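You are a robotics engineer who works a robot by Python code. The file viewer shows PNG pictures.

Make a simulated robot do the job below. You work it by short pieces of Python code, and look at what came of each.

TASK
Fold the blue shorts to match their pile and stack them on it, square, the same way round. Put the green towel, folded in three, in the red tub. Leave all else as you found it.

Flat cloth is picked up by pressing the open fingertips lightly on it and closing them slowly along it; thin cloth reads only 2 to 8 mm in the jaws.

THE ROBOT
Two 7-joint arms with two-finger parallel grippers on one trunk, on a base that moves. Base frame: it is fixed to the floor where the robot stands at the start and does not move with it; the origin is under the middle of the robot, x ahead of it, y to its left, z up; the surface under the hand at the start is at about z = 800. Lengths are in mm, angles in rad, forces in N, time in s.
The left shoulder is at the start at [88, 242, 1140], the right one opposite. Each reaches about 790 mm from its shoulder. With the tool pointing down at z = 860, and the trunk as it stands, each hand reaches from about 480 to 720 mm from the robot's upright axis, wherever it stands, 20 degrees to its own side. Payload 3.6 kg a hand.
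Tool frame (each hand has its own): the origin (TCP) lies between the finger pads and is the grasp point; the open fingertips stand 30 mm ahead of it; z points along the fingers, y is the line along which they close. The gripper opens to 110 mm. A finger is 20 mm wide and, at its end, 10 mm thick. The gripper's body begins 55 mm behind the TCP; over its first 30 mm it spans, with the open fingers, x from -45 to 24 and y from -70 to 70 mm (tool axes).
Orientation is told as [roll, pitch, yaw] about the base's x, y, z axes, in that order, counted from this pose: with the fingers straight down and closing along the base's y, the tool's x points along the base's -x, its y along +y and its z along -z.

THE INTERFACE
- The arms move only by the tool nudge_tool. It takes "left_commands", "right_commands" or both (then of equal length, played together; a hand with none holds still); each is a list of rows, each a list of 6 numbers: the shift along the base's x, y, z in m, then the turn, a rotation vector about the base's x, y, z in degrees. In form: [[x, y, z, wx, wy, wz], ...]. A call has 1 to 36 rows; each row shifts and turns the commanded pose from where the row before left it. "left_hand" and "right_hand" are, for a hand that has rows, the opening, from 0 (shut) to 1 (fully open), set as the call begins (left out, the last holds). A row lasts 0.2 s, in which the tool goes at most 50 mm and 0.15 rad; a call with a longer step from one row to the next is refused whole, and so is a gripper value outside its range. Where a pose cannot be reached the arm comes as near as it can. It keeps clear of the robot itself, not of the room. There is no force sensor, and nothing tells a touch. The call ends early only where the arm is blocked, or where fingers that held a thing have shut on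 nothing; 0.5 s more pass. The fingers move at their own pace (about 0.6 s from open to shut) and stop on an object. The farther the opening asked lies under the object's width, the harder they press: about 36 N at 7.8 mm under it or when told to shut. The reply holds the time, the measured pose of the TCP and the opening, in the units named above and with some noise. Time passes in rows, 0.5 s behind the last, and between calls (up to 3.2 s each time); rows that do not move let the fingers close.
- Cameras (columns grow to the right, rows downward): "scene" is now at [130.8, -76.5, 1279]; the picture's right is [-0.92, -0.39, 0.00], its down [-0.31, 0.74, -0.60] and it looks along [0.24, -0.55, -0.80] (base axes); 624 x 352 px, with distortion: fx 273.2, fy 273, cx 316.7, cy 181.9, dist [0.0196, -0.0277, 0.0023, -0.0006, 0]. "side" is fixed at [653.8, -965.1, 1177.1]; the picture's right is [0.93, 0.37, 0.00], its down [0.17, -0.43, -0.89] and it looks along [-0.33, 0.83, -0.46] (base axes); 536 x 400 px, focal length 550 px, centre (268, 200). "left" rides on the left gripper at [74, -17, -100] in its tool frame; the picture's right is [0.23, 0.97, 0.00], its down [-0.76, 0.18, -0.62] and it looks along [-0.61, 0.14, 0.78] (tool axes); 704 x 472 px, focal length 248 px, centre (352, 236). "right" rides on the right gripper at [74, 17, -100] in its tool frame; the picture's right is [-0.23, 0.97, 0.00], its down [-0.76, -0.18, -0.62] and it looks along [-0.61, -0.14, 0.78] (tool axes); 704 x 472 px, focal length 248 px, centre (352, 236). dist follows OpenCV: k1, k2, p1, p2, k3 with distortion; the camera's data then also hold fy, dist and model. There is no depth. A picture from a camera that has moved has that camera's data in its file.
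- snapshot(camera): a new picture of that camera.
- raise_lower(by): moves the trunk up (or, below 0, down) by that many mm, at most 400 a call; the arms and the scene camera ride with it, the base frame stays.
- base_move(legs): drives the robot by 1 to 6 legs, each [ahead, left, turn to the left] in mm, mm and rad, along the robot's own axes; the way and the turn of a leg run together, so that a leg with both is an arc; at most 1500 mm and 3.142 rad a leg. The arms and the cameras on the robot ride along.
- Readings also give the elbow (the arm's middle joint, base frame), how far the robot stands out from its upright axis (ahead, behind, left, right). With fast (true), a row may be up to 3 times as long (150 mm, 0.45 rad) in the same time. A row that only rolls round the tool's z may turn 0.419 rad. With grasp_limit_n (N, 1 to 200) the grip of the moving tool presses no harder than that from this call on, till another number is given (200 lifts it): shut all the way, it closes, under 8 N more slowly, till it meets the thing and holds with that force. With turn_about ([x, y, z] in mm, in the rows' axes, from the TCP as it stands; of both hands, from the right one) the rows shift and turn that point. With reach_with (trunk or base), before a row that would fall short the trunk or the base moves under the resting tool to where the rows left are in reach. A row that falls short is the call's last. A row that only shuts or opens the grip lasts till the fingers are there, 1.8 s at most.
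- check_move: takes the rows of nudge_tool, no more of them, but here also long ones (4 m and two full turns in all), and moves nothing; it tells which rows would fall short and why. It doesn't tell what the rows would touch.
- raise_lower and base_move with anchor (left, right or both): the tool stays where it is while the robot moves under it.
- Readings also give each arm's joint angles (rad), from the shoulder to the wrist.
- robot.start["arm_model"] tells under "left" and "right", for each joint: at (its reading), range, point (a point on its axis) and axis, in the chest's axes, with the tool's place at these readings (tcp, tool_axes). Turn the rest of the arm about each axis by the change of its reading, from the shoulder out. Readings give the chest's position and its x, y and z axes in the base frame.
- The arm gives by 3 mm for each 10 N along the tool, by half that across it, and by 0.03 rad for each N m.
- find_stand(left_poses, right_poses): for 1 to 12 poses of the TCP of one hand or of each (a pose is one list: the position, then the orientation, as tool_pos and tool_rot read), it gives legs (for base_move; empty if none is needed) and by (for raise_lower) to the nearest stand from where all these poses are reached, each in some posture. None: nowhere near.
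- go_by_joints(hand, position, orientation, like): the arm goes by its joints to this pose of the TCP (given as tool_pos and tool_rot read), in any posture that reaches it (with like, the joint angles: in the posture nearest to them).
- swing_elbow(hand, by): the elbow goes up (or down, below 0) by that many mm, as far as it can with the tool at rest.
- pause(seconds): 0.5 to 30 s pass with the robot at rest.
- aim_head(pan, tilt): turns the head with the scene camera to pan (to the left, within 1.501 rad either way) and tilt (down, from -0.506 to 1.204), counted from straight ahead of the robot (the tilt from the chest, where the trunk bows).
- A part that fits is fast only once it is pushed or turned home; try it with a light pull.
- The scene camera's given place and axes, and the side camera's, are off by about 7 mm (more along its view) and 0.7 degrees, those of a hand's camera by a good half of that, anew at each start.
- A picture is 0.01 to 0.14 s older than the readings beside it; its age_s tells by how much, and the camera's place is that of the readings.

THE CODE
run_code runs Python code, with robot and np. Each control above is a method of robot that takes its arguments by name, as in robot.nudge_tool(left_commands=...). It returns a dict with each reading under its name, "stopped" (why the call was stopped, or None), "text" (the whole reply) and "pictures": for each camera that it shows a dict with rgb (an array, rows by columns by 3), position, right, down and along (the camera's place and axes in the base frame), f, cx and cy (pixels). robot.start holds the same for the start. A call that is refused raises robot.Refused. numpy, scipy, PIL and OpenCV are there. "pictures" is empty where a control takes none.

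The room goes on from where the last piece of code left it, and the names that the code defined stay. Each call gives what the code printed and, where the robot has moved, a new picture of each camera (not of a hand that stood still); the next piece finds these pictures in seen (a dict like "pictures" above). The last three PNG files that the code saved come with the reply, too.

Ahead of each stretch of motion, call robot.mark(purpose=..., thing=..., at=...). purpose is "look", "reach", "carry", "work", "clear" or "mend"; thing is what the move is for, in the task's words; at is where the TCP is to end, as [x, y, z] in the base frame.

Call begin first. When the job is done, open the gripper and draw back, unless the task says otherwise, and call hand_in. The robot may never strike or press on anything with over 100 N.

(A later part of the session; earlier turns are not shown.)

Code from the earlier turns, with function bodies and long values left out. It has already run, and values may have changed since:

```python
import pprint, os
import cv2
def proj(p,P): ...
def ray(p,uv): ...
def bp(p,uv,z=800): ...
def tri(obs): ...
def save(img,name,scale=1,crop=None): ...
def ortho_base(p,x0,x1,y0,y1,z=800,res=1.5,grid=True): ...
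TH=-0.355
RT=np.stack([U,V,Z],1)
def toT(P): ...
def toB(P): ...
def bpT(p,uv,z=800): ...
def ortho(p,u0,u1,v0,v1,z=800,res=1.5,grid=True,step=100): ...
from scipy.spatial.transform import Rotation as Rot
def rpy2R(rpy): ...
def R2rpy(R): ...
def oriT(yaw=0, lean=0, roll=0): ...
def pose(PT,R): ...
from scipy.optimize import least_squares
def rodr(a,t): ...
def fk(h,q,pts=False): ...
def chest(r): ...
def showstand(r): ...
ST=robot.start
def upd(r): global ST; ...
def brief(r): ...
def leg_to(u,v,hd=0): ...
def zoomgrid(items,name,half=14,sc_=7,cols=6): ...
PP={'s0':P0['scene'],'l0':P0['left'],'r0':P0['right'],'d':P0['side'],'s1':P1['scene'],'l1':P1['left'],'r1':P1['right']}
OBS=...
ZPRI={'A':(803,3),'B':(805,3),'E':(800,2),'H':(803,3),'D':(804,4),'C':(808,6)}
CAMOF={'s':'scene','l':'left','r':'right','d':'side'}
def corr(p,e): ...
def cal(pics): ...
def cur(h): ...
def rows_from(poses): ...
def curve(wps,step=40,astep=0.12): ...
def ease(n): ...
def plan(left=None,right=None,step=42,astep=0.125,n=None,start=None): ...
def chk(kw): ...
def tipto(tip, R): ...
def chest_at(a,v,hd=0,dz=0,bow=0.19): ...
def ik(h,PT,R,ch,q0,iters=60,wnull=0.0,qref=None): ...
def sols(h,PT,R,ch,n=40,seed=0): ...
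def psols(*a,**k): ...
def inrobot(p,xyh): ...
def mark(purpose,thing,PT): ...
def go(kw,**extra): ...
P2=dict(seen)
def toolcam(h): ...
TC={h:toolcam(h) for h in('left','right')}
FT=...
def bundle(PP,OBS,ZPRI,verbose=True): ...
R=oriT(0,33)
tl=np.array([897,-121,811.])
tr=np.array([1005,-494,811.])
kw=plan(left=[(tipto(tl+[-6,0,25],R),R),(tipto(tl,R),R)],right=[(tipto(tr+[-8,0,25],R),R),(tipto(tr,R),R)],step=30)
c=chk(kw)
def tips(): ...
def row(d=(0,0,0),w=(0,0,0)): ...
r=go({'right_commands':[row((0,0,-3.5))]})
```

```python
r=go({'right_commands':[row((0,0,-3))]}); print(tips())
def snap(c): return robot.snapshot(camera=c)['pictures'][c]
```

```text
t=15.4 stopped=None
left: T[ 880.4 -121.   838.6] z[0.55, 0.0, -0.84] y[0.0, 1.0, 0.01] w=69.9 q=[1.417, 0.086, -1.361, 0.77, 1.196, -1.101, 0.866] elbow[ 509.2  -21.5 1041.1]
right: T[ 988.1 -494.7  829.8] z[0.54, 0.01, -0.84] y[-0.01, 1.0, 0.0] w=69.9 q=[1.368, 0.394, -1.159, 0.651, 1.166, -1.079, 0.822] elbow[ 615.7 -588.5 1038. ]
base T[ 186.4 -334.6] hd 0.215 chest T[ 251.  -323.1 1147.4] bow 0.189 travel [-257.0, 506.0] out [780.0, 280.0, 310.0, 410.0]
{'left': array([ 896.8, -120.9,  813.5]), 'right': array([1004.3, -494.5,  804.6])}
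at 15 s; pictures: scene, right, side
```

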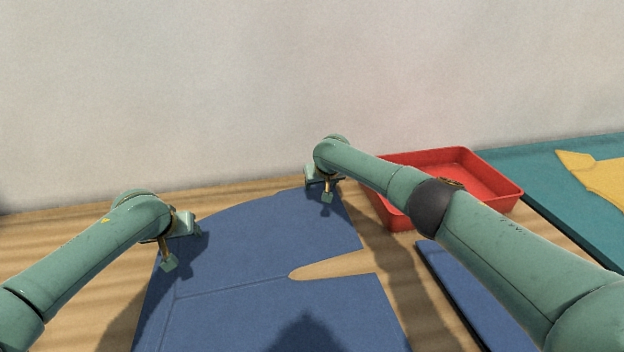

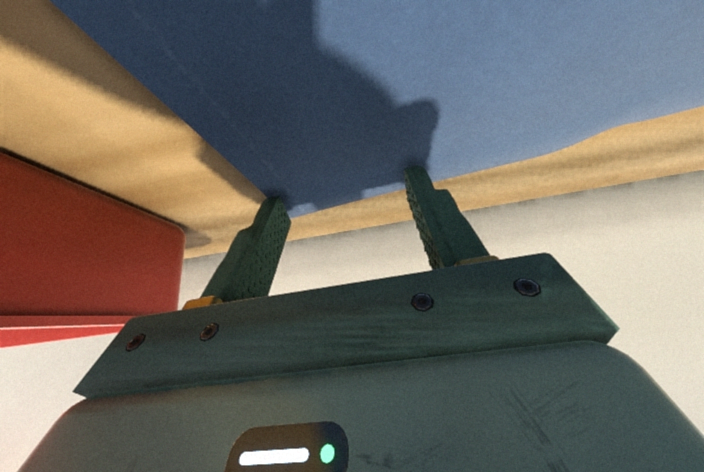

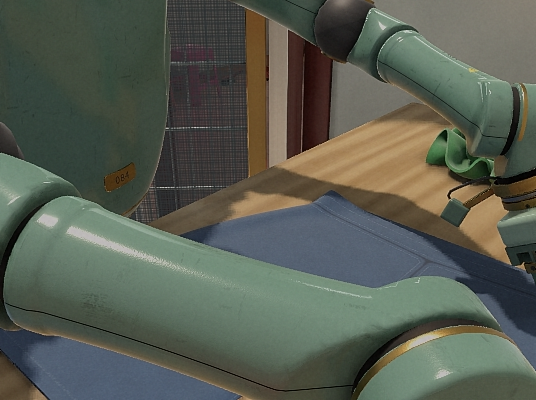

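```python
r=go({'right_commands':[row((0,0,-3))]}); print(tips())
```

```text
t=15.9 stopped=None
left: T[ 880.4 -121.   838.6] z[0.55, 0.0, -0.84] y[0.0, 1.0, 0.01] w=69.9 q=[1.417, 0.086, -1.361, 0.77, 1.196, -1.101, 0.866] elbow[ 509.2  -21.5 1041.1]
right: T[ 987.7 -494.7  826.8] z[0.54, 0.01, -0.84] y[-0.01, 1.0, 0.0] w=69.9 q=[1.367, 0.391, -1.159, 0.642, 1.164, -1.072, 0.817] elbow[ 615.3 -586.7 1036.9]
base T[ 186.4 -334.6] hd 0.215 chest T[ 251.  -323.1 1147.4] bow 0.189 travel [-257.0, 506.0] out [780.0, 280.0, 310.0, 410.0]
{'left': array([ 896.8, -120.9,  813.5]), 'right': array([1004. , -494.6,  801.6])}
at 16 s; pictures: scene, right, side
```

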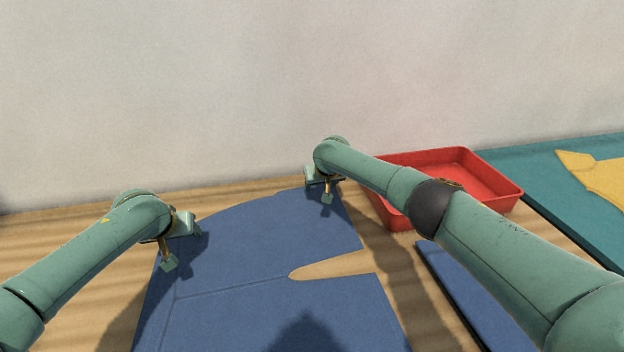

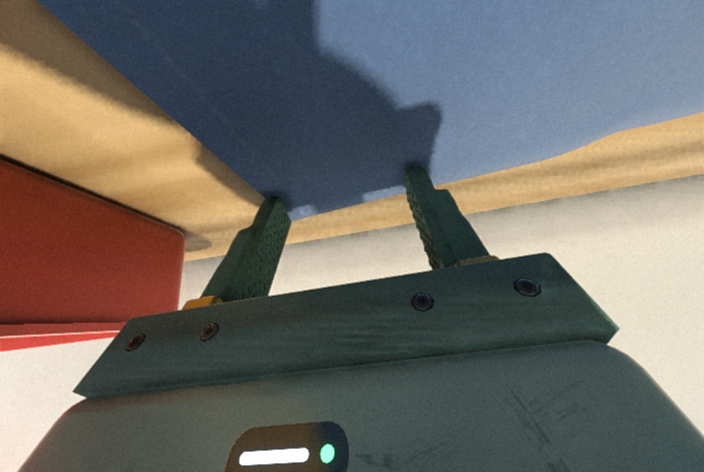

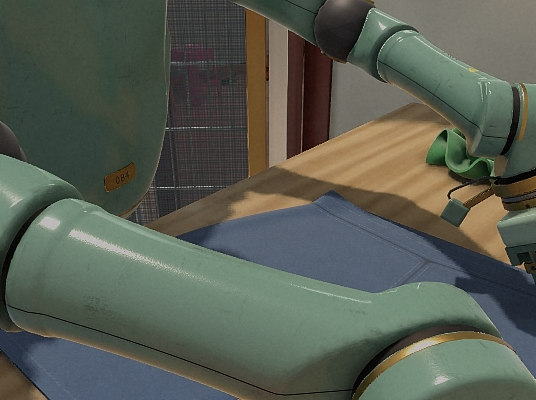

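```python
def gam(im,g=0.6): return np.clip((im/255.)**g*255,0,255).astype(np.uint8)
a=snap('right');b=snap('left')
save(gam(np.vstack([cv2.resize(a['rgb'][120:260,220:470],None,fx=4,fy=4,interpolation=cv2.INTER_CUBIC),cv2.resize(b['rgb'][120:260,220:470],None,fx=4,fy=4,interpolation=cv2.INTER_CUBIC)])),'a.png')
print(os.listdir('pics')[-8:])
```

```text
['026_left.png', '013_side.png', '026_side.json', '010_right.png', '001_scene.json', '000_right.json', '000_side.png', '031_right.json']
at 16 s; pictures: a.png
```

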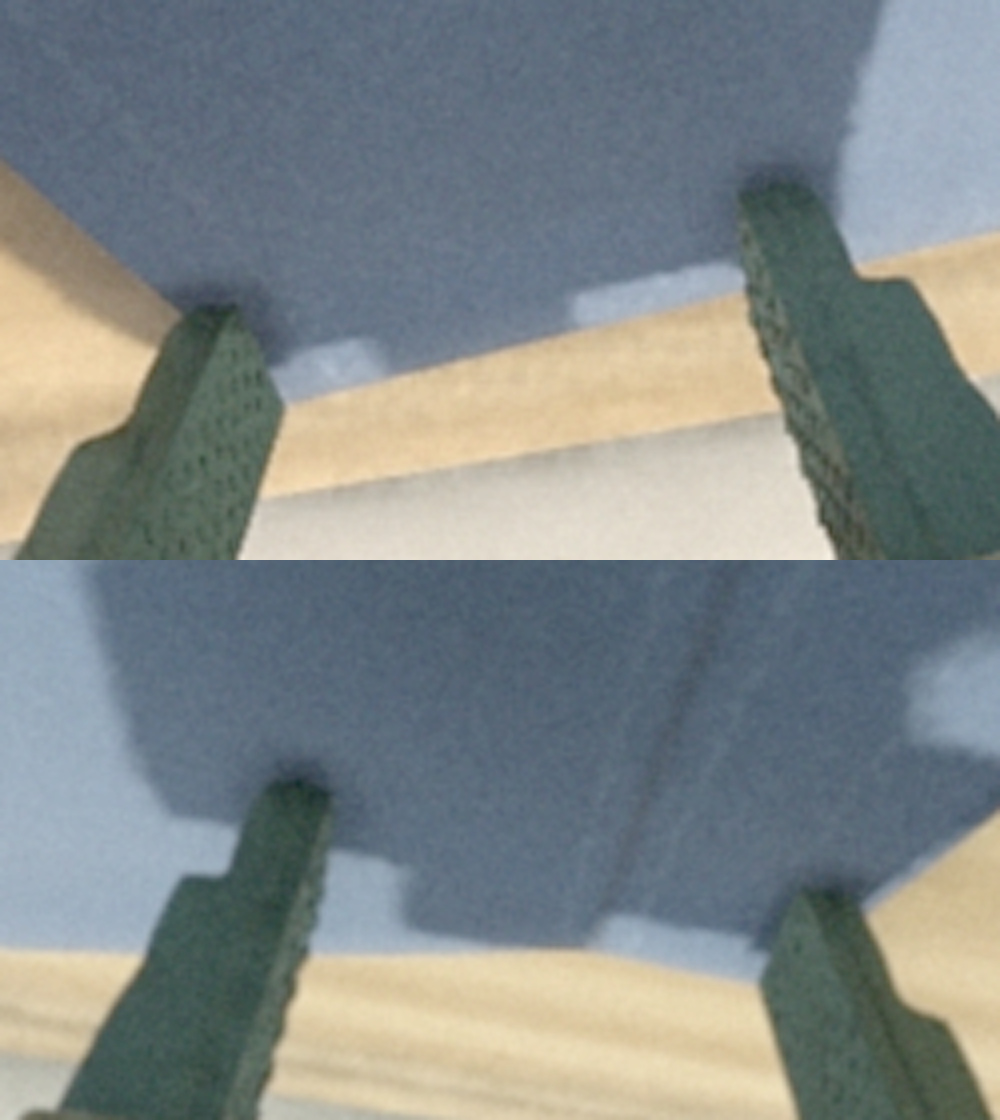

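```python
r=go({'right_commands':[row((0,0,-3))]}); print(tips())
```

```text
t=16.6 stopped=None
left: T[ 880.4 -121.1  838.7] z[0.55, 0.0, -0.84] y[0.0, 1.0, 0.01] w=69.9 q=[1.415, 0.084, -1.361, 0.768, 1.196, -1.101, 0.866] elbow[ 509.2  -21.5 1041.1]
right: T[ 988.5 -494.   824.4] z[0.54, 0.01, -0.84] y[-0.01, 1.0, 0.0] w=69.9 q=[1.365, 0.38, -1.157, 0.621, 1.162, -1.059, 0.803] elbow[ 616.3 -584.2 1035.9]
base T[ 186.4 -334.6] hd 0.215 chest T[ 250.8 -323.2 1147.4] bow 0.189 travel [-257.0, 506.0] out [780.0, 280.0, 310.0, 400.0]
{'left': array([ 896.8, -121. ,  813.6]), 'right': array([1004.7, -493.9,  799.2])}
at 17 s; pictures: scene, side
```

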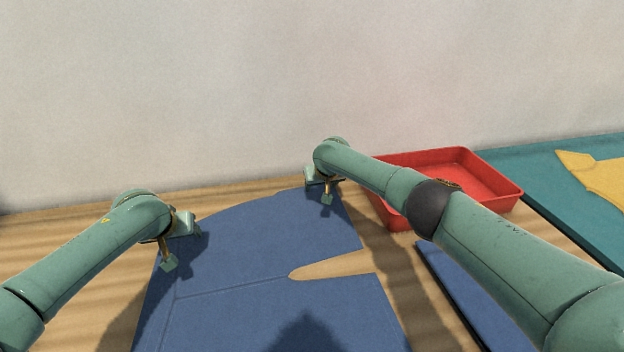

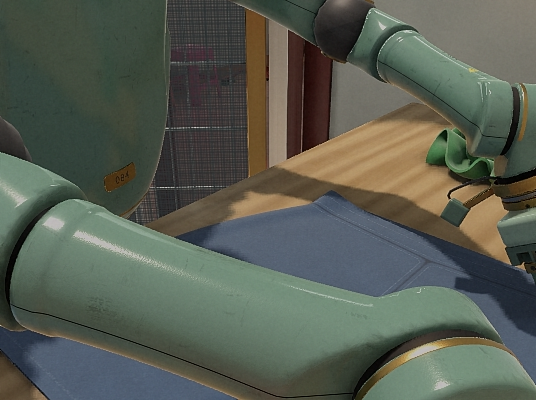

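```python
a2=snap('right')
def shift(a,b,box):
    x0,y0,x1,y1=box
    A=cv2.cvtColor(a['rgb'],cv2.COLOR_RGB2GRAY).astype(np.float32)[y0:y1,x0:x1];B=cv2.cvtColor(b['rgb'],cv2.COLOR_RGB2GRAY).astype(np.float32)[y0:y1,x0:x1]
    W=np.eye(2,3,dtype=np.float32); cc,W=cv2.findTransformECC(A,B,W,cv2.MOTION_TRANSLATION,(3,100,1e-6),None,3); return W[:,2]
for box in[(130,200,215,275),(520,120,700,220),(0,120,120,260),(380,270,560,330)]: print(box,shift(a,a2,box))
for X in[bp(a,(185,235),800)[0],bp(a,(600,140),803)[0],bp(a,(60,185),800)[0]]: print(proj(a2,X)-proj(a,X))
print(a['position'],a2['position'])
```

```text
(130, 200, 215, 275) [-2.   2.7]
(520, 120, 700, 220) [7.2 0.7]
(0, 120, 120, 260) [-1.6  4.7]
(380, 270, 560, 330) [ 0. -0.]
[-1.9  3.3]
[1.9 3.5]
[-4.6  4.7]
[ 649.3 -751.7  870.7] [ 649.9 -751.6  868.2]
at 17 s; pictures: none, as the robot has not moved
```

```python
mark('work','blue shorts: pinch the far corners',cur('left')[0]+[0,-30,0])
r=go({'left_commands':[row((0,-16,0)),row((0,-10,0)),row((0,-4,0)),row(),row()],'right_commands':[row((0,0,-1.5)),row(),row(),row(),row()]},left_hand=0,grasp_limit_n=36); print(tips())
```

```text
t=18.0 stopped=None
left: T[ 880.5 -151.9  839. ] z[0.55, 0.0, -0.84] y[-0.0, 1.0, 0.0] w=5.7 q=[1.415, 0.016, -1.361, 0.735, 1.169, -1.115, 0.915] elbow[ 512.7  -42.3 1041.1]
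right: T[ 988.4 -493.9  824. ] z[0.54, 0.01, -0.84] y[-0.0, 1.0, 0.0] w=69.9 q=[1.363, 0.382, -1.155, 0.623, 1.161, -1.056, 0.803] elbow[ 615.8 -584.6 1036. ]
base T[ 186.4 -334.6] hd 0.215 chest T[ 250.7 -323.1 1147.4] bow 0.189 travel [-257.0, 506.0] out [780.0, 280.0, 300.0, 400.0]
{'left': array([ 896.9, -151.8,  813.9]), 'right': array([1004.7, -493.8,  798.8])}
at 18 s; pictures: scene, left, side
```

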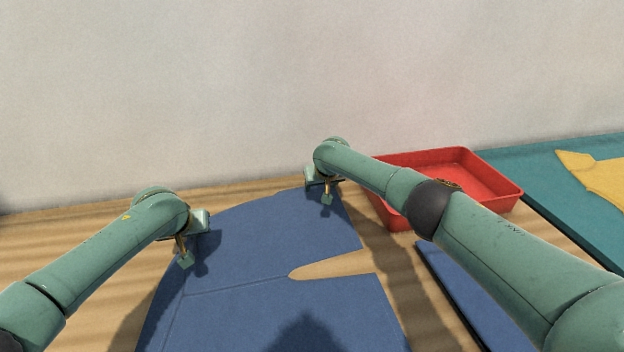

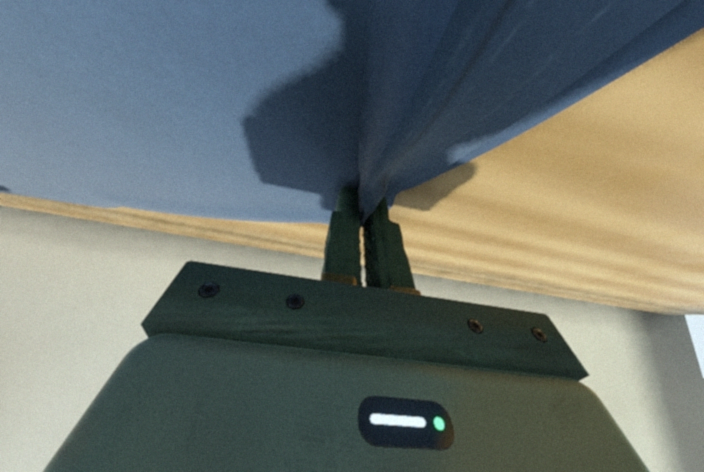

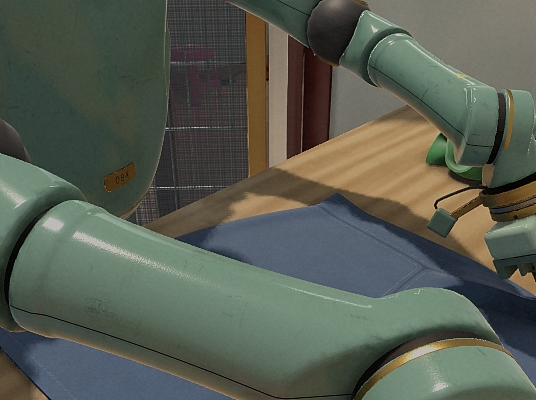

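```python
r=go({'right_commands':[row((0,16,0)),row((0,10,0)),row((0,4,0)),row(),row()]},right_hand=0,grasp_limit_n=36); print(tips())
```

```text
t=19.8 stopped=None
left: T[ 880.3 -151.8  838.8] z[0.55, -0.0, -0.83] y[-0.0, 1.0, -0.01] w=4.6 q=[1.414, 0.021, -1.358, 0.74, 1.169, -1.107, 0.913] elbow[ 511.9  -40.6 1040. ]
right: T[ 988.1 -462.8  824.3] z[0.54, 0.0, -0.84] y[-0.01, 1.0, 0.0] w=4.3 q=[1.379, 0.304, -1.161, 0.565, 1.126, -1.054, 0.838] elbow[ 617.8 -559.2 1038.1]
base T[ 186.4 -334.6] hd 0.215 chest T[ 250.4 -323.  1147.5] bow 0.189 travel [-257.0, 506.0] out [790.0, 280.0, 300.0, 380.0]
{'left': array([ 896.8, -151.9,  813.8]), 'right': array([1004.4, -462.7,  799.1])}
at 20 s; pictures: scene, right, side
```

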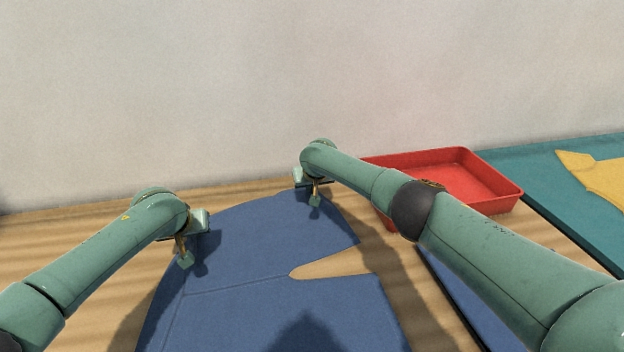

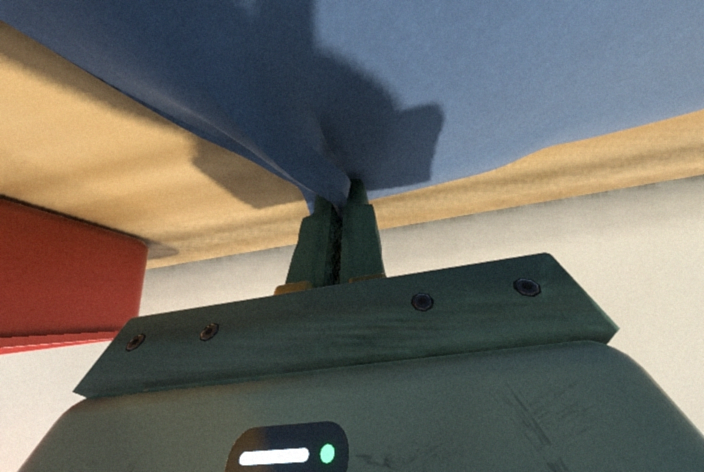

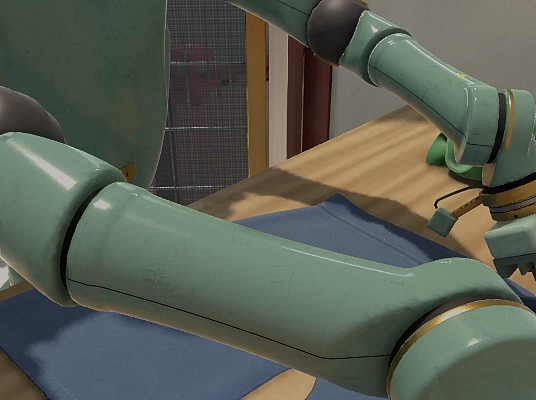

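```python
def W(tip,R): return (tipto(tip,R),R)
Ra,Rb=oriT(0,43),oriT(0,55)
mark('work','blue shorts: fold the far half over the near half',tipto([440,-463,820],Rb))
kw=plan(left=[W([874,-150,872],Ra),W([800,-150,943],Rb)],right=[W([957,-463,900],Ra),W([848,-463,1020],Rb)],step=32)
c=chk(kw)
if 'short' not in c['text']:
    r=go(kw); print(tips())
    r=robot.aim_head(pan=-0.15,tilt=0.85); upd(r)
```

```text
10 rows: every row is in reach
t=22.9 stopped=None
left: T[ 775.1 -149.5  956.4] z[0.82, 0.0, -0.58] y[-0.0, 1.0, 0.0] w=4.6 q=[1.408, 0.48, -1.386, 1.826, 0.829, -1.475, 1.627] elbow[ 461.    92.  1046.1]
right: T[ 824.  -464.6 1035. ] z[0.81, -0.0, -0.58] y[0.0, 1.0, -0.0] w=3.8 q=[1.428, 0.89, -1.159, 2.065, 1.121, -1.841, 1.833] elbow[ 574.9 -730.8 1081.1]
base T[ 186.4 -334.6] hd 0.215 chest T[ 252.  -323.  1146.9] bow 0.190 travel [-257.0, 506.0] out [650.0, 280.0, 420.0, 540.0]
{'left': array([ 799.6, -149.4,  939.1]), 'right': array([ 848.4, -464.7, 1017.6])}
at 25 s; pictures: scene, right, left, side
```

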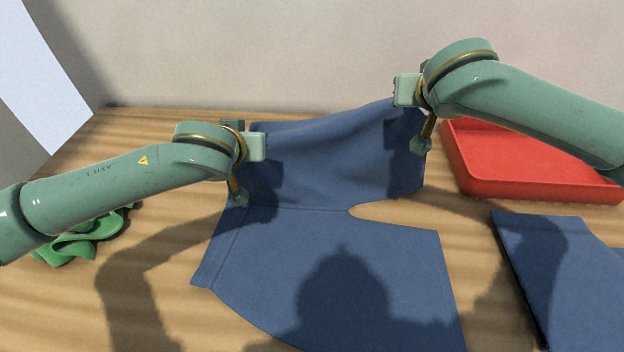

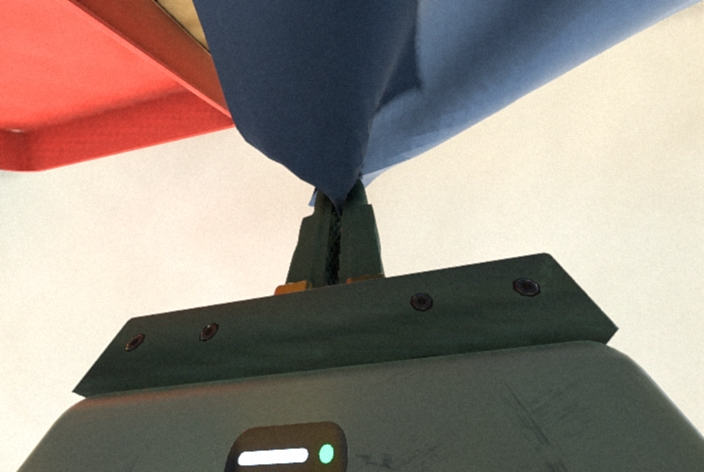

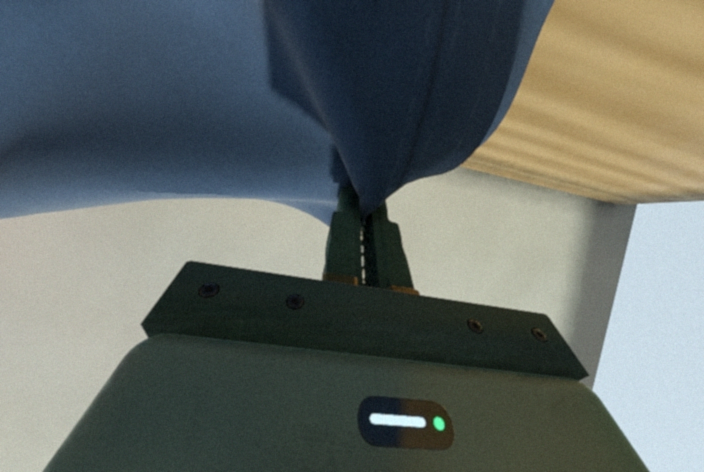

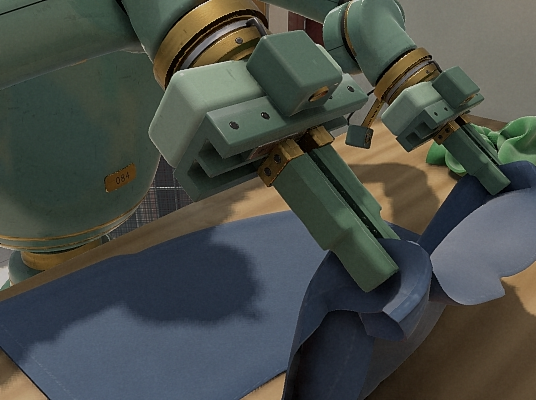

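```python
P3=dict(seen);C3=cal(P3)
save(gam(P3['side']['rgb'],0.7),'a.png',4,(270,140,536,400))
save(ortho(C3['scene'],350,1100,-800,300,z=804,res=1.1,step=50),'b.png')
save(gam(P3['scene']['rgb'],0.7),'c.png',4,(180,70,460,300))
```

```text
at 25 s; pictures: a.png, b.png, c.png
```

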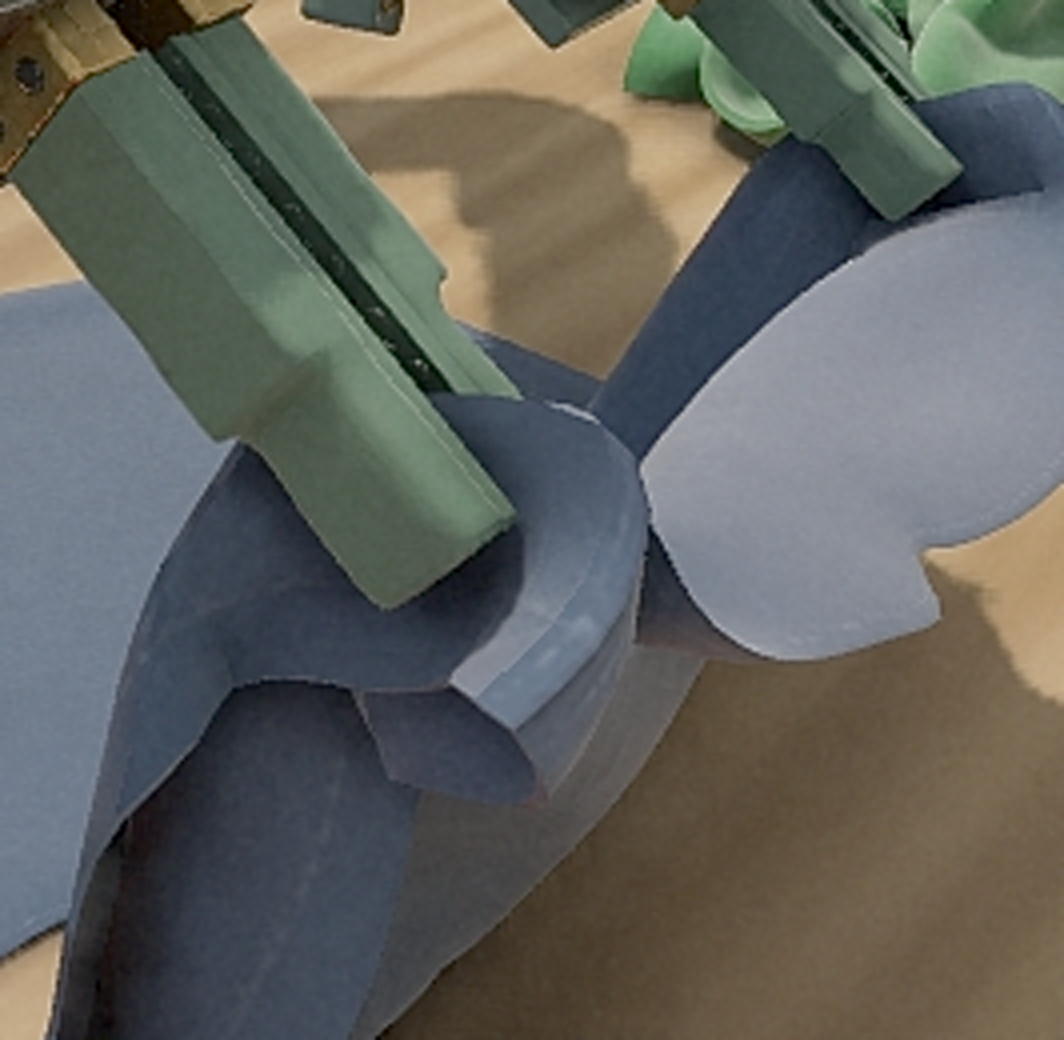

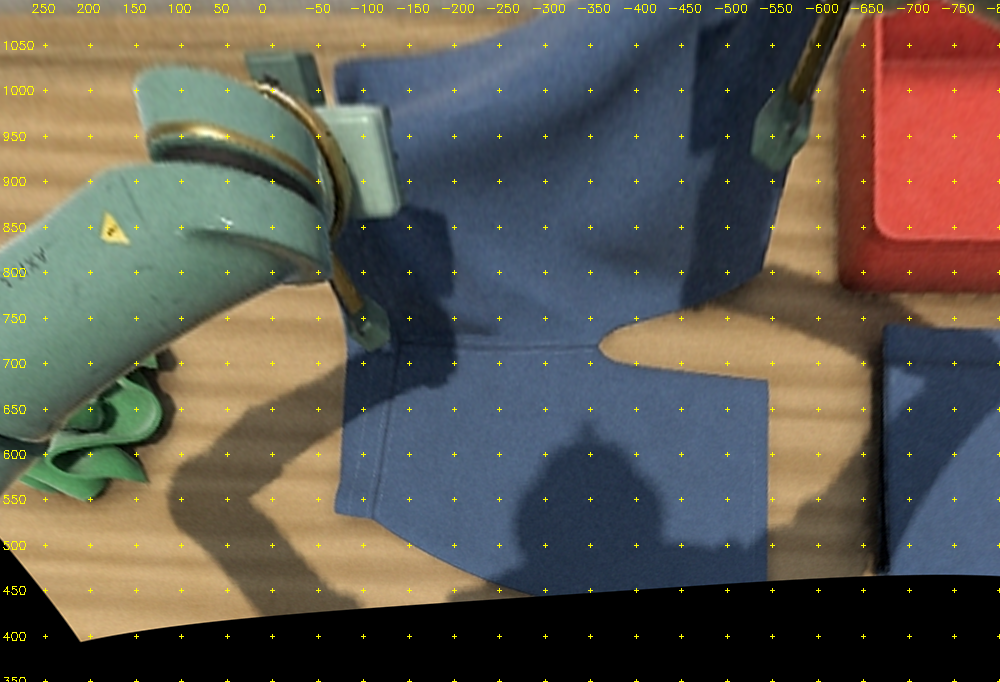

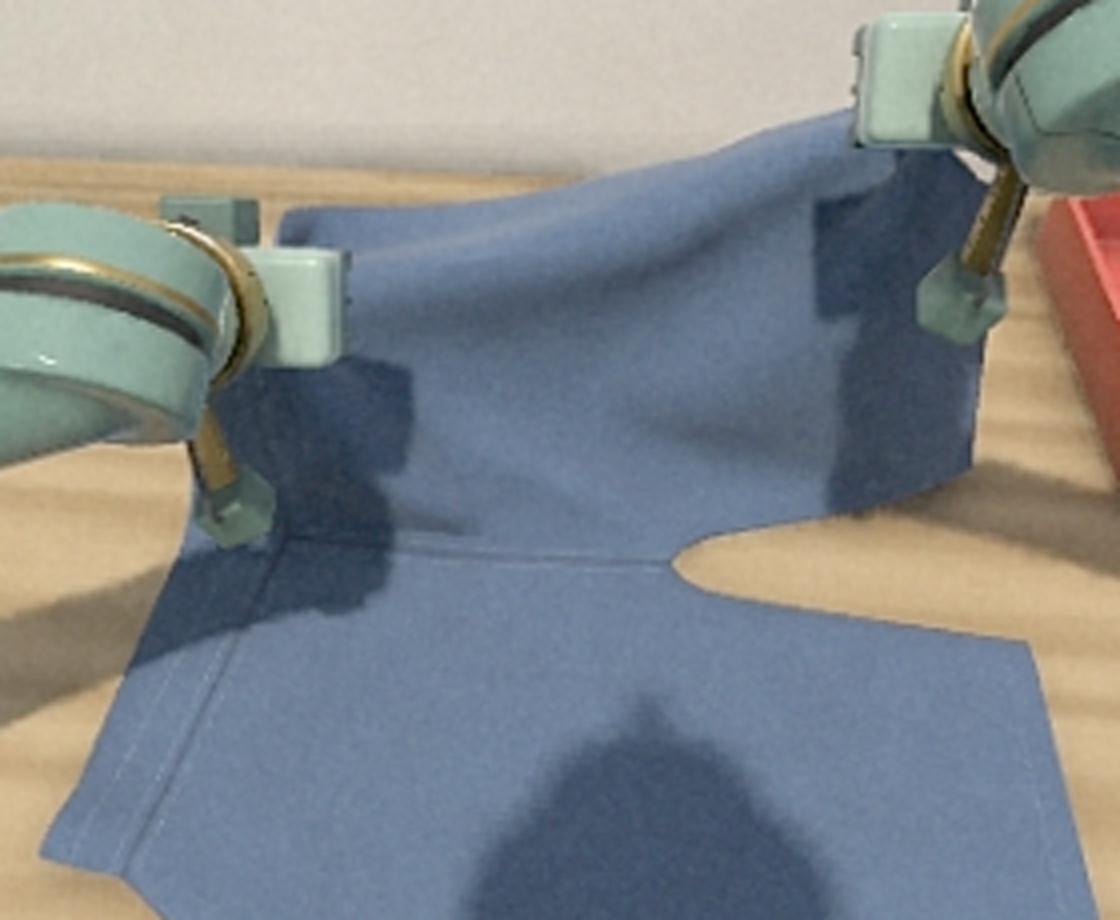

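```python
def baseT():
    x,y,th=ST['robot x, y, heading']; return toT([x,y,0]),th-TH
def Rz(a): return Rot.from_euler('z',a).as_matrix()
b,hd=baseT(); t=tips(); rel={h:Rz(-hd)@(t[h]-b) for h in t}
nb=np.array([645,-150,0])-rel['left']*[1,1,0]; print(nb, nb+rel['right'])
# preview the rest of the fold from there
ch=chest_at(nb[0],nb[1],0,-2)
for h,tp in(('left',[550,-150,825]),('right',[440,-463,815])):
    for ln in(55,65):
        R_=oriT(0,ln); q,e,a,el=ik(h,tipto(tp,R_),R_,ch,ST[h+'_joint angles']); print(h,ln,np.round(q,2).tolist(),round(e,1),round(a,3),el)
r=robot.base_move(legs=[leg_to(nb[0],nb[1],0)]); brief(r); print(tips())
```

```text
[   6.6 -200.3    0. ] [ 625.5 -468.2 1018.1]
left 55 [1.1, 0.4, -1.51, 1.94, 0.57, -1.87, 2.11] 0.0 0.0 [329.5 136.6 959.8]
left 65 [1.03, 0.4, -1.55, 1.92, 0.3, -1.84, 2.15] 0.0 0.0 [315.2 136.3 942.2]
right 55 [0.8, 1.21, -1.47, 2.44, 0.15, -1.46, 2.05] 0.1 0.0 [ 172.  -724.1 1030.7]
right 65 [0.72, 1.19, -1.52, 2.38, -0.17, -1.48, 2.19] 0.0 0.0 [ 165.3 -720.3 1017.3]
t=30.5 stopped=None
left: T[ 622.6 -145.8  957. ] z[0.8, -0.17, -0.58] y[0.21, 0.98, 0.0] w=4.6 q=[1.408, 0.48, -1.384, 1.826, 0.831, -1.477, 1.627] elbow[ 368.1  157.8 1046. ]
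right: T[ 601.3 -463.2 1035.9] z[0.79, -0.18, -0.58] y[0.22, 0.98, -0.0] w=3.8 q=[1.429, 0.888, -1.157, 2.066, 1.122, -1.843, 1.833] elbow[ 301.2 -668.8 1080.9]
base T[   7.1 -201.4] hd -0.001 chest T[  74.2 -201.5 1147.1] bow 0.190 travel [-257.0, 506.0] out [650.0, 310.0, 420.0, 540.0]
{'left': array([ 646.5, -151. ,  939.7]), 'right': array([ 625.1, -468.6, 1018.5])}
at 31 s; pictures: scene, right, left, side
```

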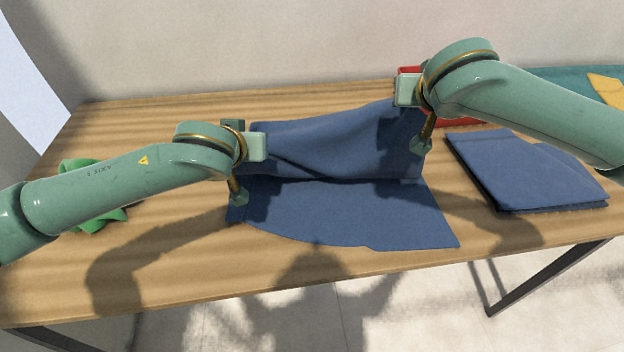

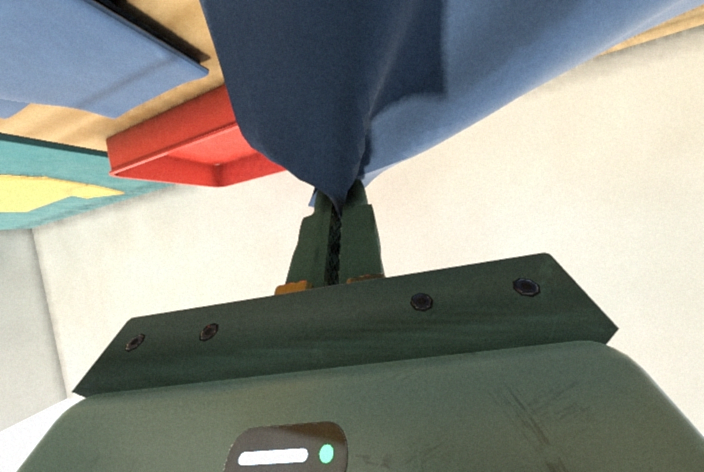

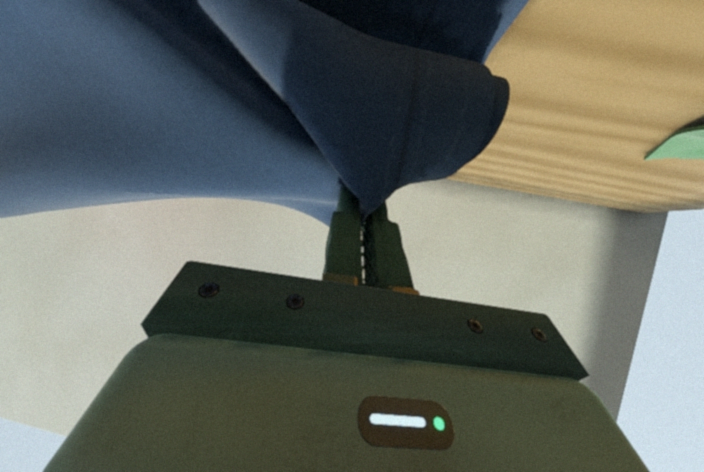

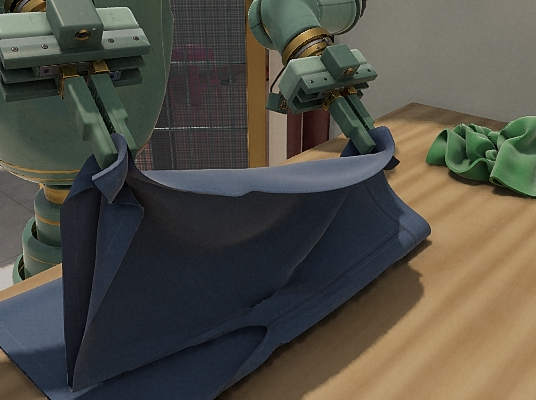

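```python
Rl,Rr=oriT(0,58),oriT(0,65)
kw=plan(left=[W([607,-151,880],Rl),W([588,-151,838],Rl)],right=[W([535,-465,915],oriT(0,60)),W([478,-465,826],Rr)],step=30)
c=chk(kw)
if 'short' not in c['text']:
    r=go(kw); print(tips())
```

```text
10 rows: every row is in reach
t=35.2 stopped=None
left: T[ 562.7 -150.8  853.7] z[0.85, -0.0, -0.53] y[0.0, 1.0, -0.0] w=4.6 q=[1.14, 0.396, -1.491, 1.855, 0.506, -1.749, 2.042] elbow[339.2 132.1 968. ]
right: T[ 450.5 -464.9  838.9] z[0.91, 0.0, -0.42] y[-0.0, 1.0, 0.0] w=3.8 q=[0.778, 1.159, -1.452, 2.33, -0.073, -1.4, 2.105] elbow[ 178.7 -717.5 1016.1]
base T[   7.1 -201.4] hd -0.001 chest T[  74.4 -201.6 1146.9] bow 0.190 travel [-257.0, 506.0] out [580.0, 310.0, 390.0, 580.0]
{'left': array([ 588.2, -150.9,  837.8]), 'right': array([ 477.7, -464.9,  826.2])}
at 35 s; pictures: scene, right, left, side
```

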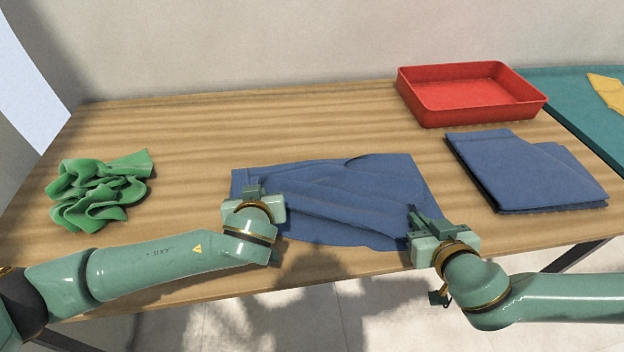

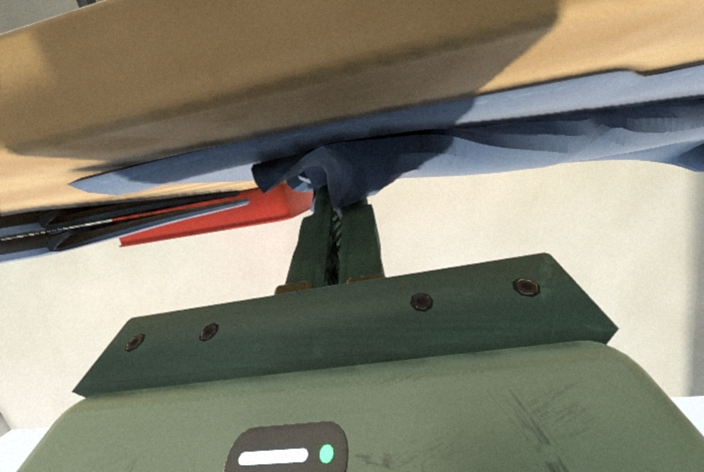

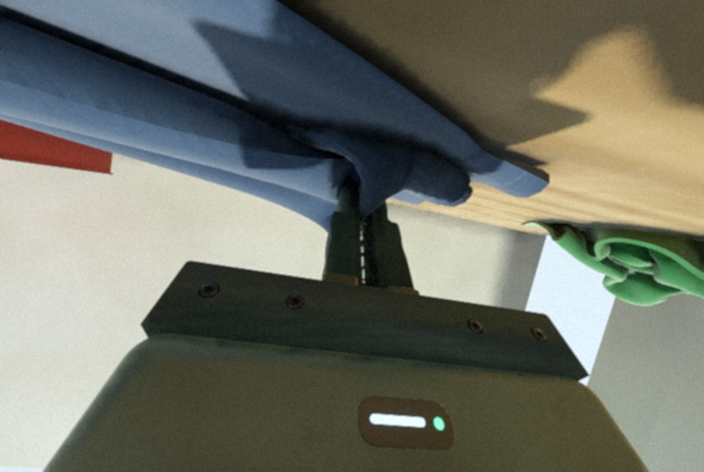

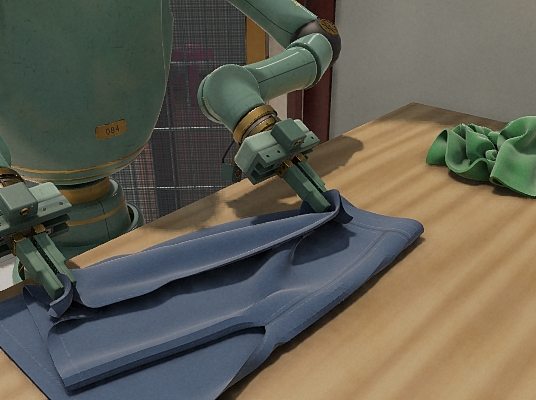

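```python
P4=dict(seen);C4=cal(P4)
save(gam(P4['side']['rgb'],0.7),'a.png',2.6,(0,160,450,400))
save(np.vstack([ortho(C4['scene'],370,800,-1000,0,z=808,res=0.9,step=50),ortho(C4['side'],370,800,-1000,0,z=808,res=0.9,step=50)]),'b.png')
save(ortho(C4['scene'],350,1150,-1100,500,z=804,res=1.3,step=100),'c.png')
```

```text
at 35 s; pictures: a.png, b.png, c.png
```

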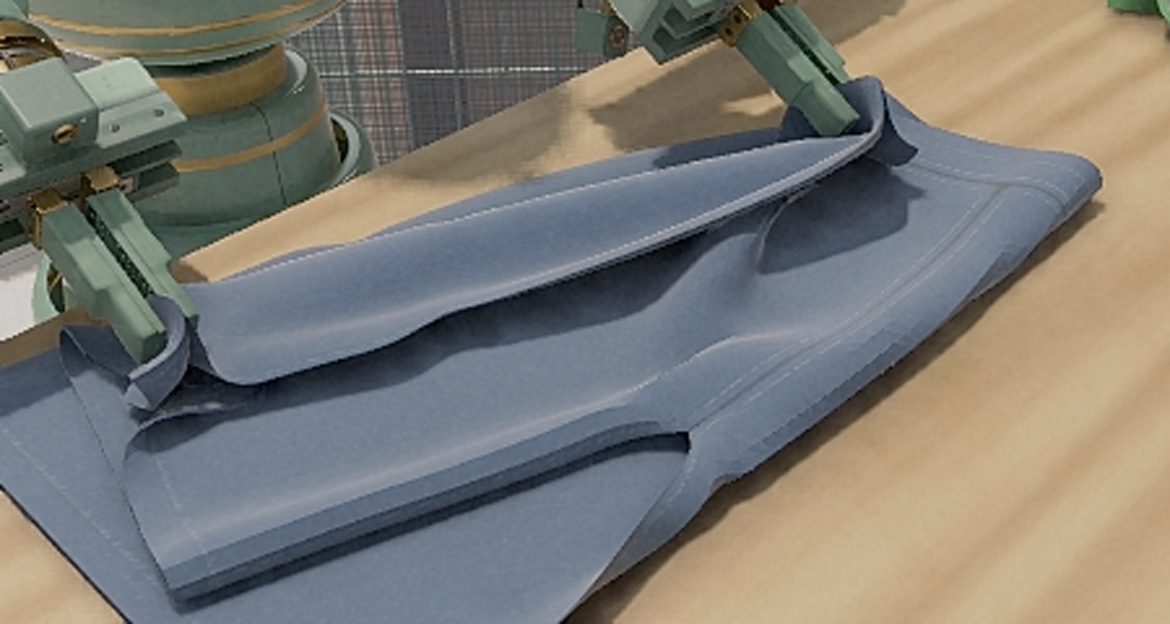

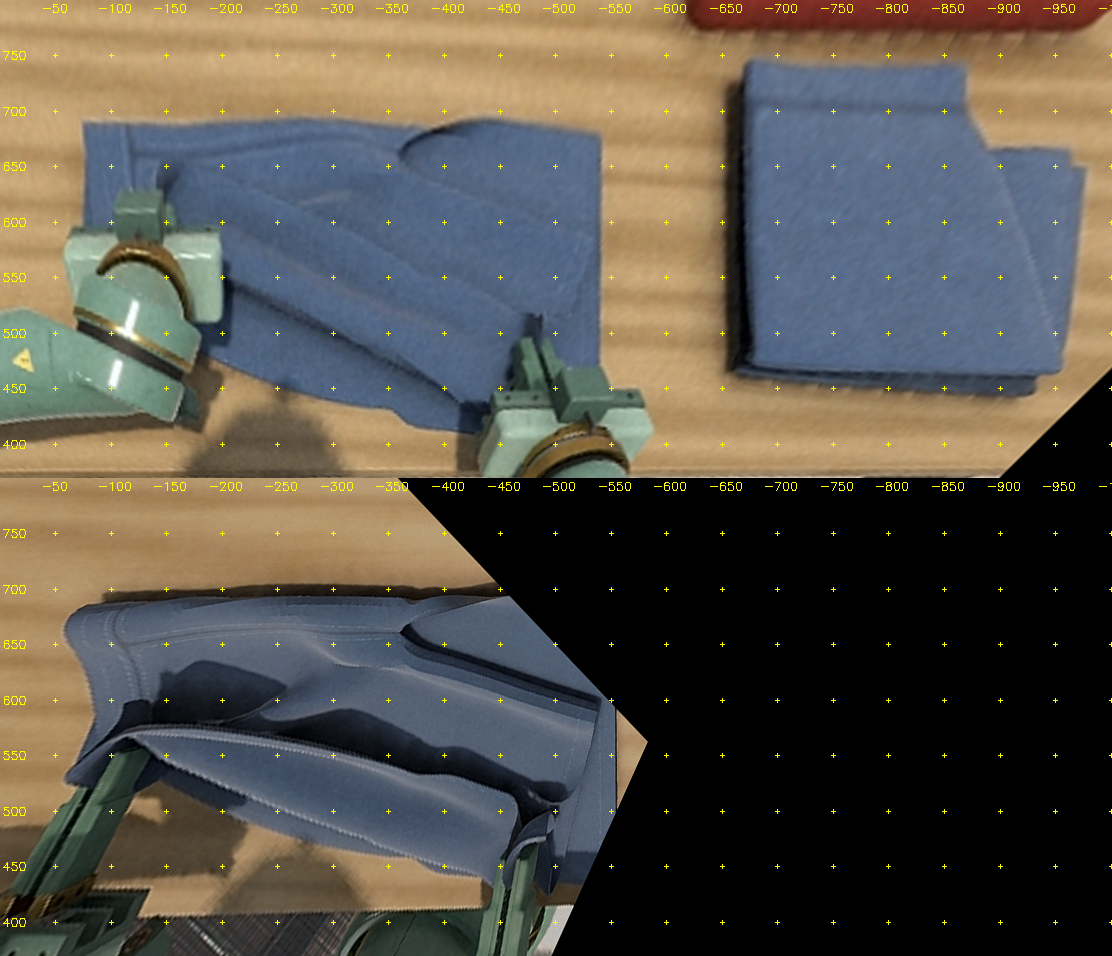

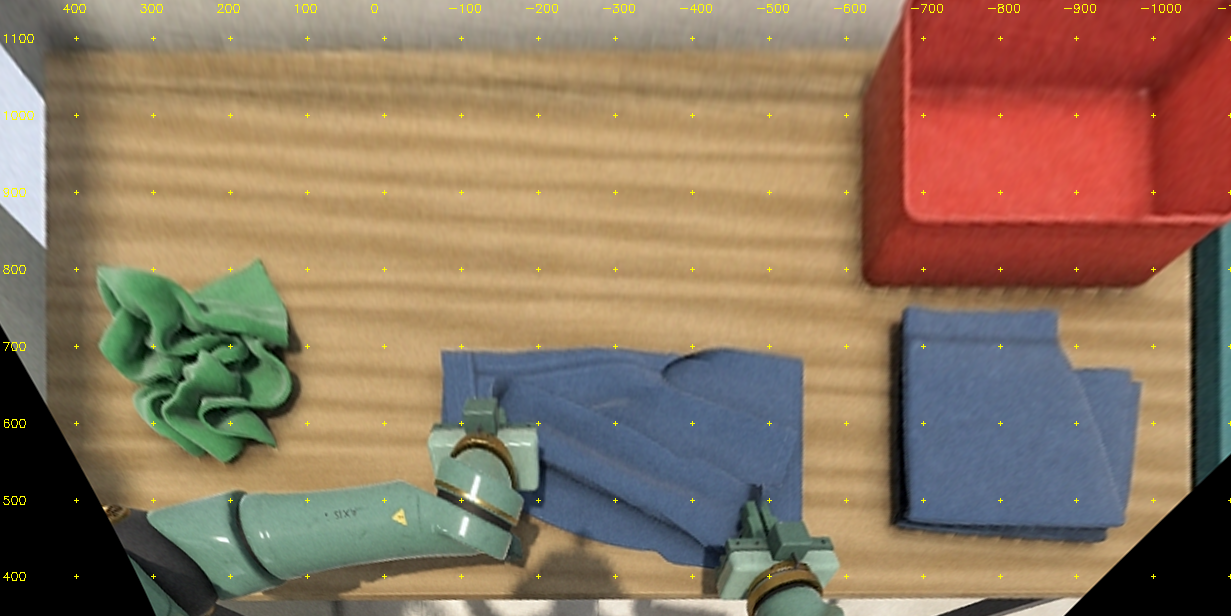

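```python
mark('mend','blue shorts: roll the fold back to the centre seam',tipto([765,-465,1030],oriT(0,65)))
R65=oriT(0,68)
kw=plan(left=[W([675,-149,900],oriT(0,63)),W([762,-147,925],R65)],right=[W([620,-465,965],R65),W([762,-465,1028],R65)],step=38)
c=chk(kw)
if 'short' not in c['text']:
    r=go(kw); print(tips())
    C=cal({c:snap(c) for c in('scene','side')})
    save(np.vstack([ortho(C['scene'],370,800,-700,0,z=805,res=0.9,step=50),ortho(C['side'],370,800,-700,0,z=805,res=0.9,step=50)]),'b.png')
```

```text
11 rows: every row is in reach
t=39.0 stopped=None
left: T[ 734.3 -147.3  936.7] z[0.93, 0.0, -0.38] y[-0.0, 1.0, 0.0] w=4.6 q=[1.422, 0.239, -1.48, 1.272, 0.417, -1.227, 1.782] elbow[ 387.6   85.  1039.9]
right: T[ 735.1 -466.4 1037.8] z[0.93, -0.0, -0.38] y[0.0, 1.0, -0.0] w=3.8 q=[1.475, 0.766, -1.251, 1.562, 0.693, -1.038, 1.333] elbow[ 329.2 -640.5 1080.1]
base T[   7.1 -201.4] hd -0.001 chest T[  74.8 -201.7 1146.8] bow 0.191 travel [-257.0, 506.0] out [760.0, 310.0, 350.0, 520.0]
{'left': array([ 762.1, -147.2,  925.4]), 'right': array([ 762.9, -466.4, 1026.5])}
at 40 s; pictures: scene, right, left, side, b.png
```

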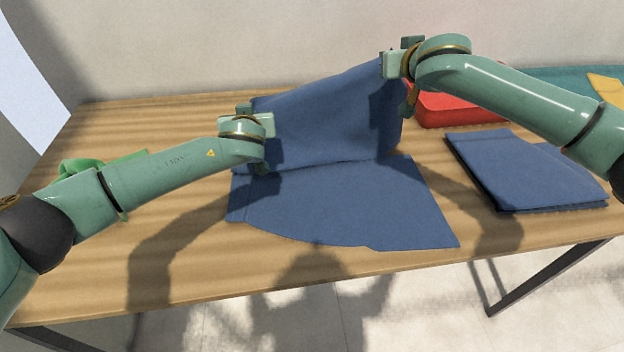

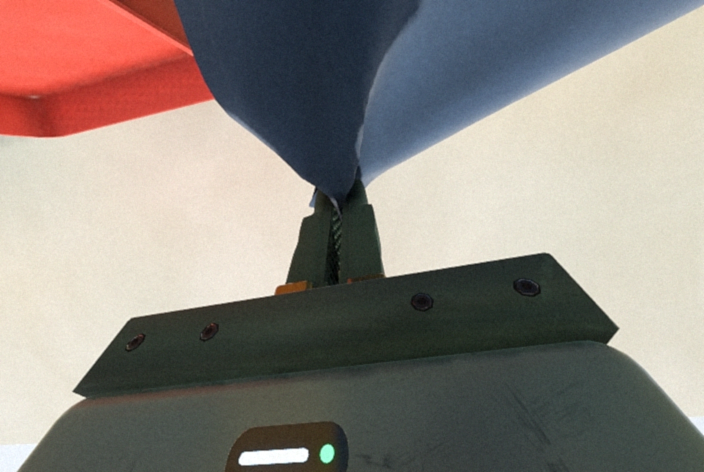

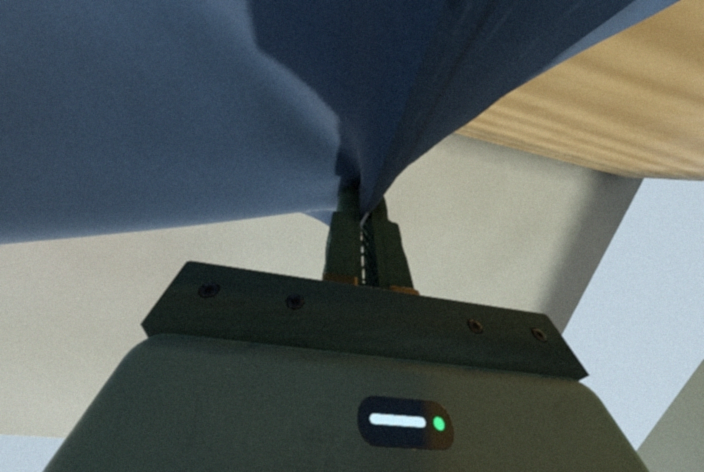

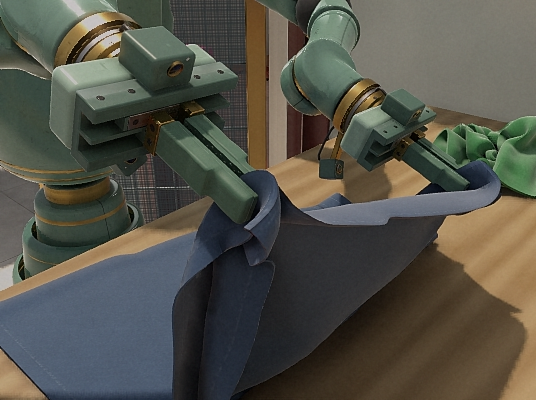

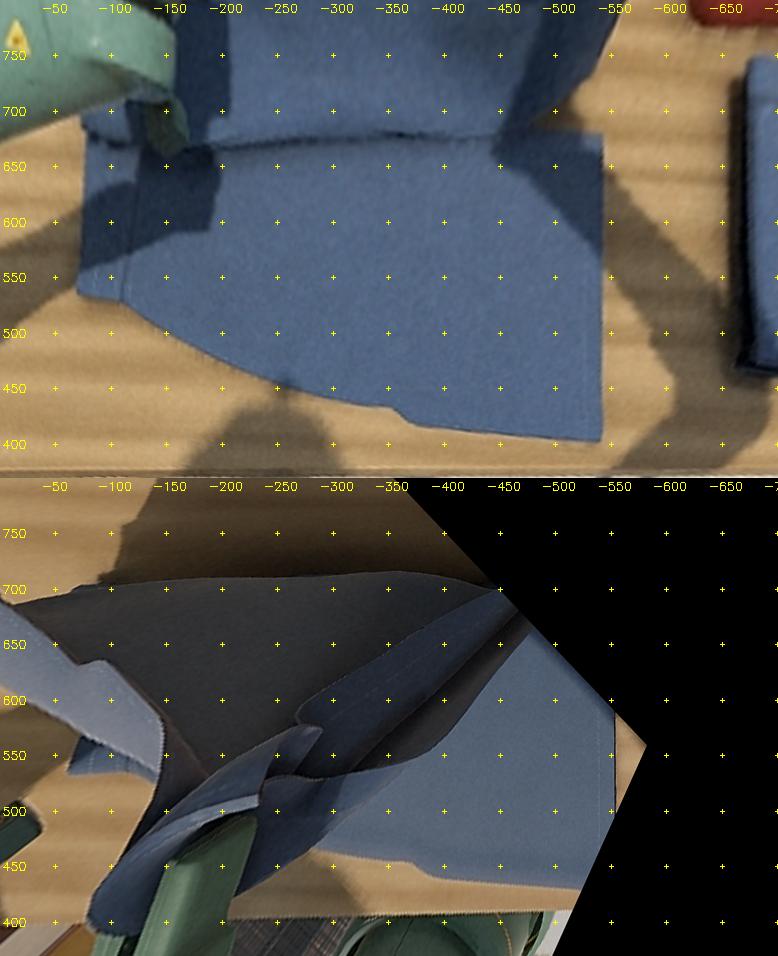

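```python
def views(u0=370,u1=800,v0=-700,v1=0,z=805,res=0.9,name='b.png',cams=('scene','side')):
    C=cal({c:snap(c) for c in cams})
    save(np.vstack([ortho(C[c],u0,u1,v0,v1,z=z,res=res,step=50) for c in cams]),name); return C
kw=plan(left=[W([818,-147,940],R65)],right=[W([835,-465,1040],R65)],step=30)
c=chk(kw)
if 'short' not in c['text']:
    r=go(kw); print(tips()); C=views(u1=850)
```

```text
3 rows: every row is in reach
t=40.8 stopped=None
left: T[ 790.4 -146.9  950.8] z[0.93, 0.0, -0.37] y[-0.0, 1.0, -0.0] w=4.6 q=[1.511, 0.099, -1.524, 0.906, 0.445, -0.963, 1.653] elbow[ 398.5   41.2 1065. ]
right: T[ 806.8 -464.7 1052. ] z[0.93, 0.0, -0.37] y[-0.0, 1.0, 0.0] w=3.8 q=[1.583, 0.562, -1.299, 1.131, 0.759, -0.82, 1.108] elbow[ 367.9 -586.7 1099. ]
base T[   7.  -201.4] hd -0.001 chest T[  74.5 -201.7 1147. ] bow 0.190 travel [-257.0, 506.0] out [830.0, 310.0, 310.0, 460.0]
{'left': array([ 818.2, -146.9,  939.6]), 'right': array([ 834.7, -464.6, 1040.9])}
at 42 s; pictures: scene, right, left, side, b.png
```

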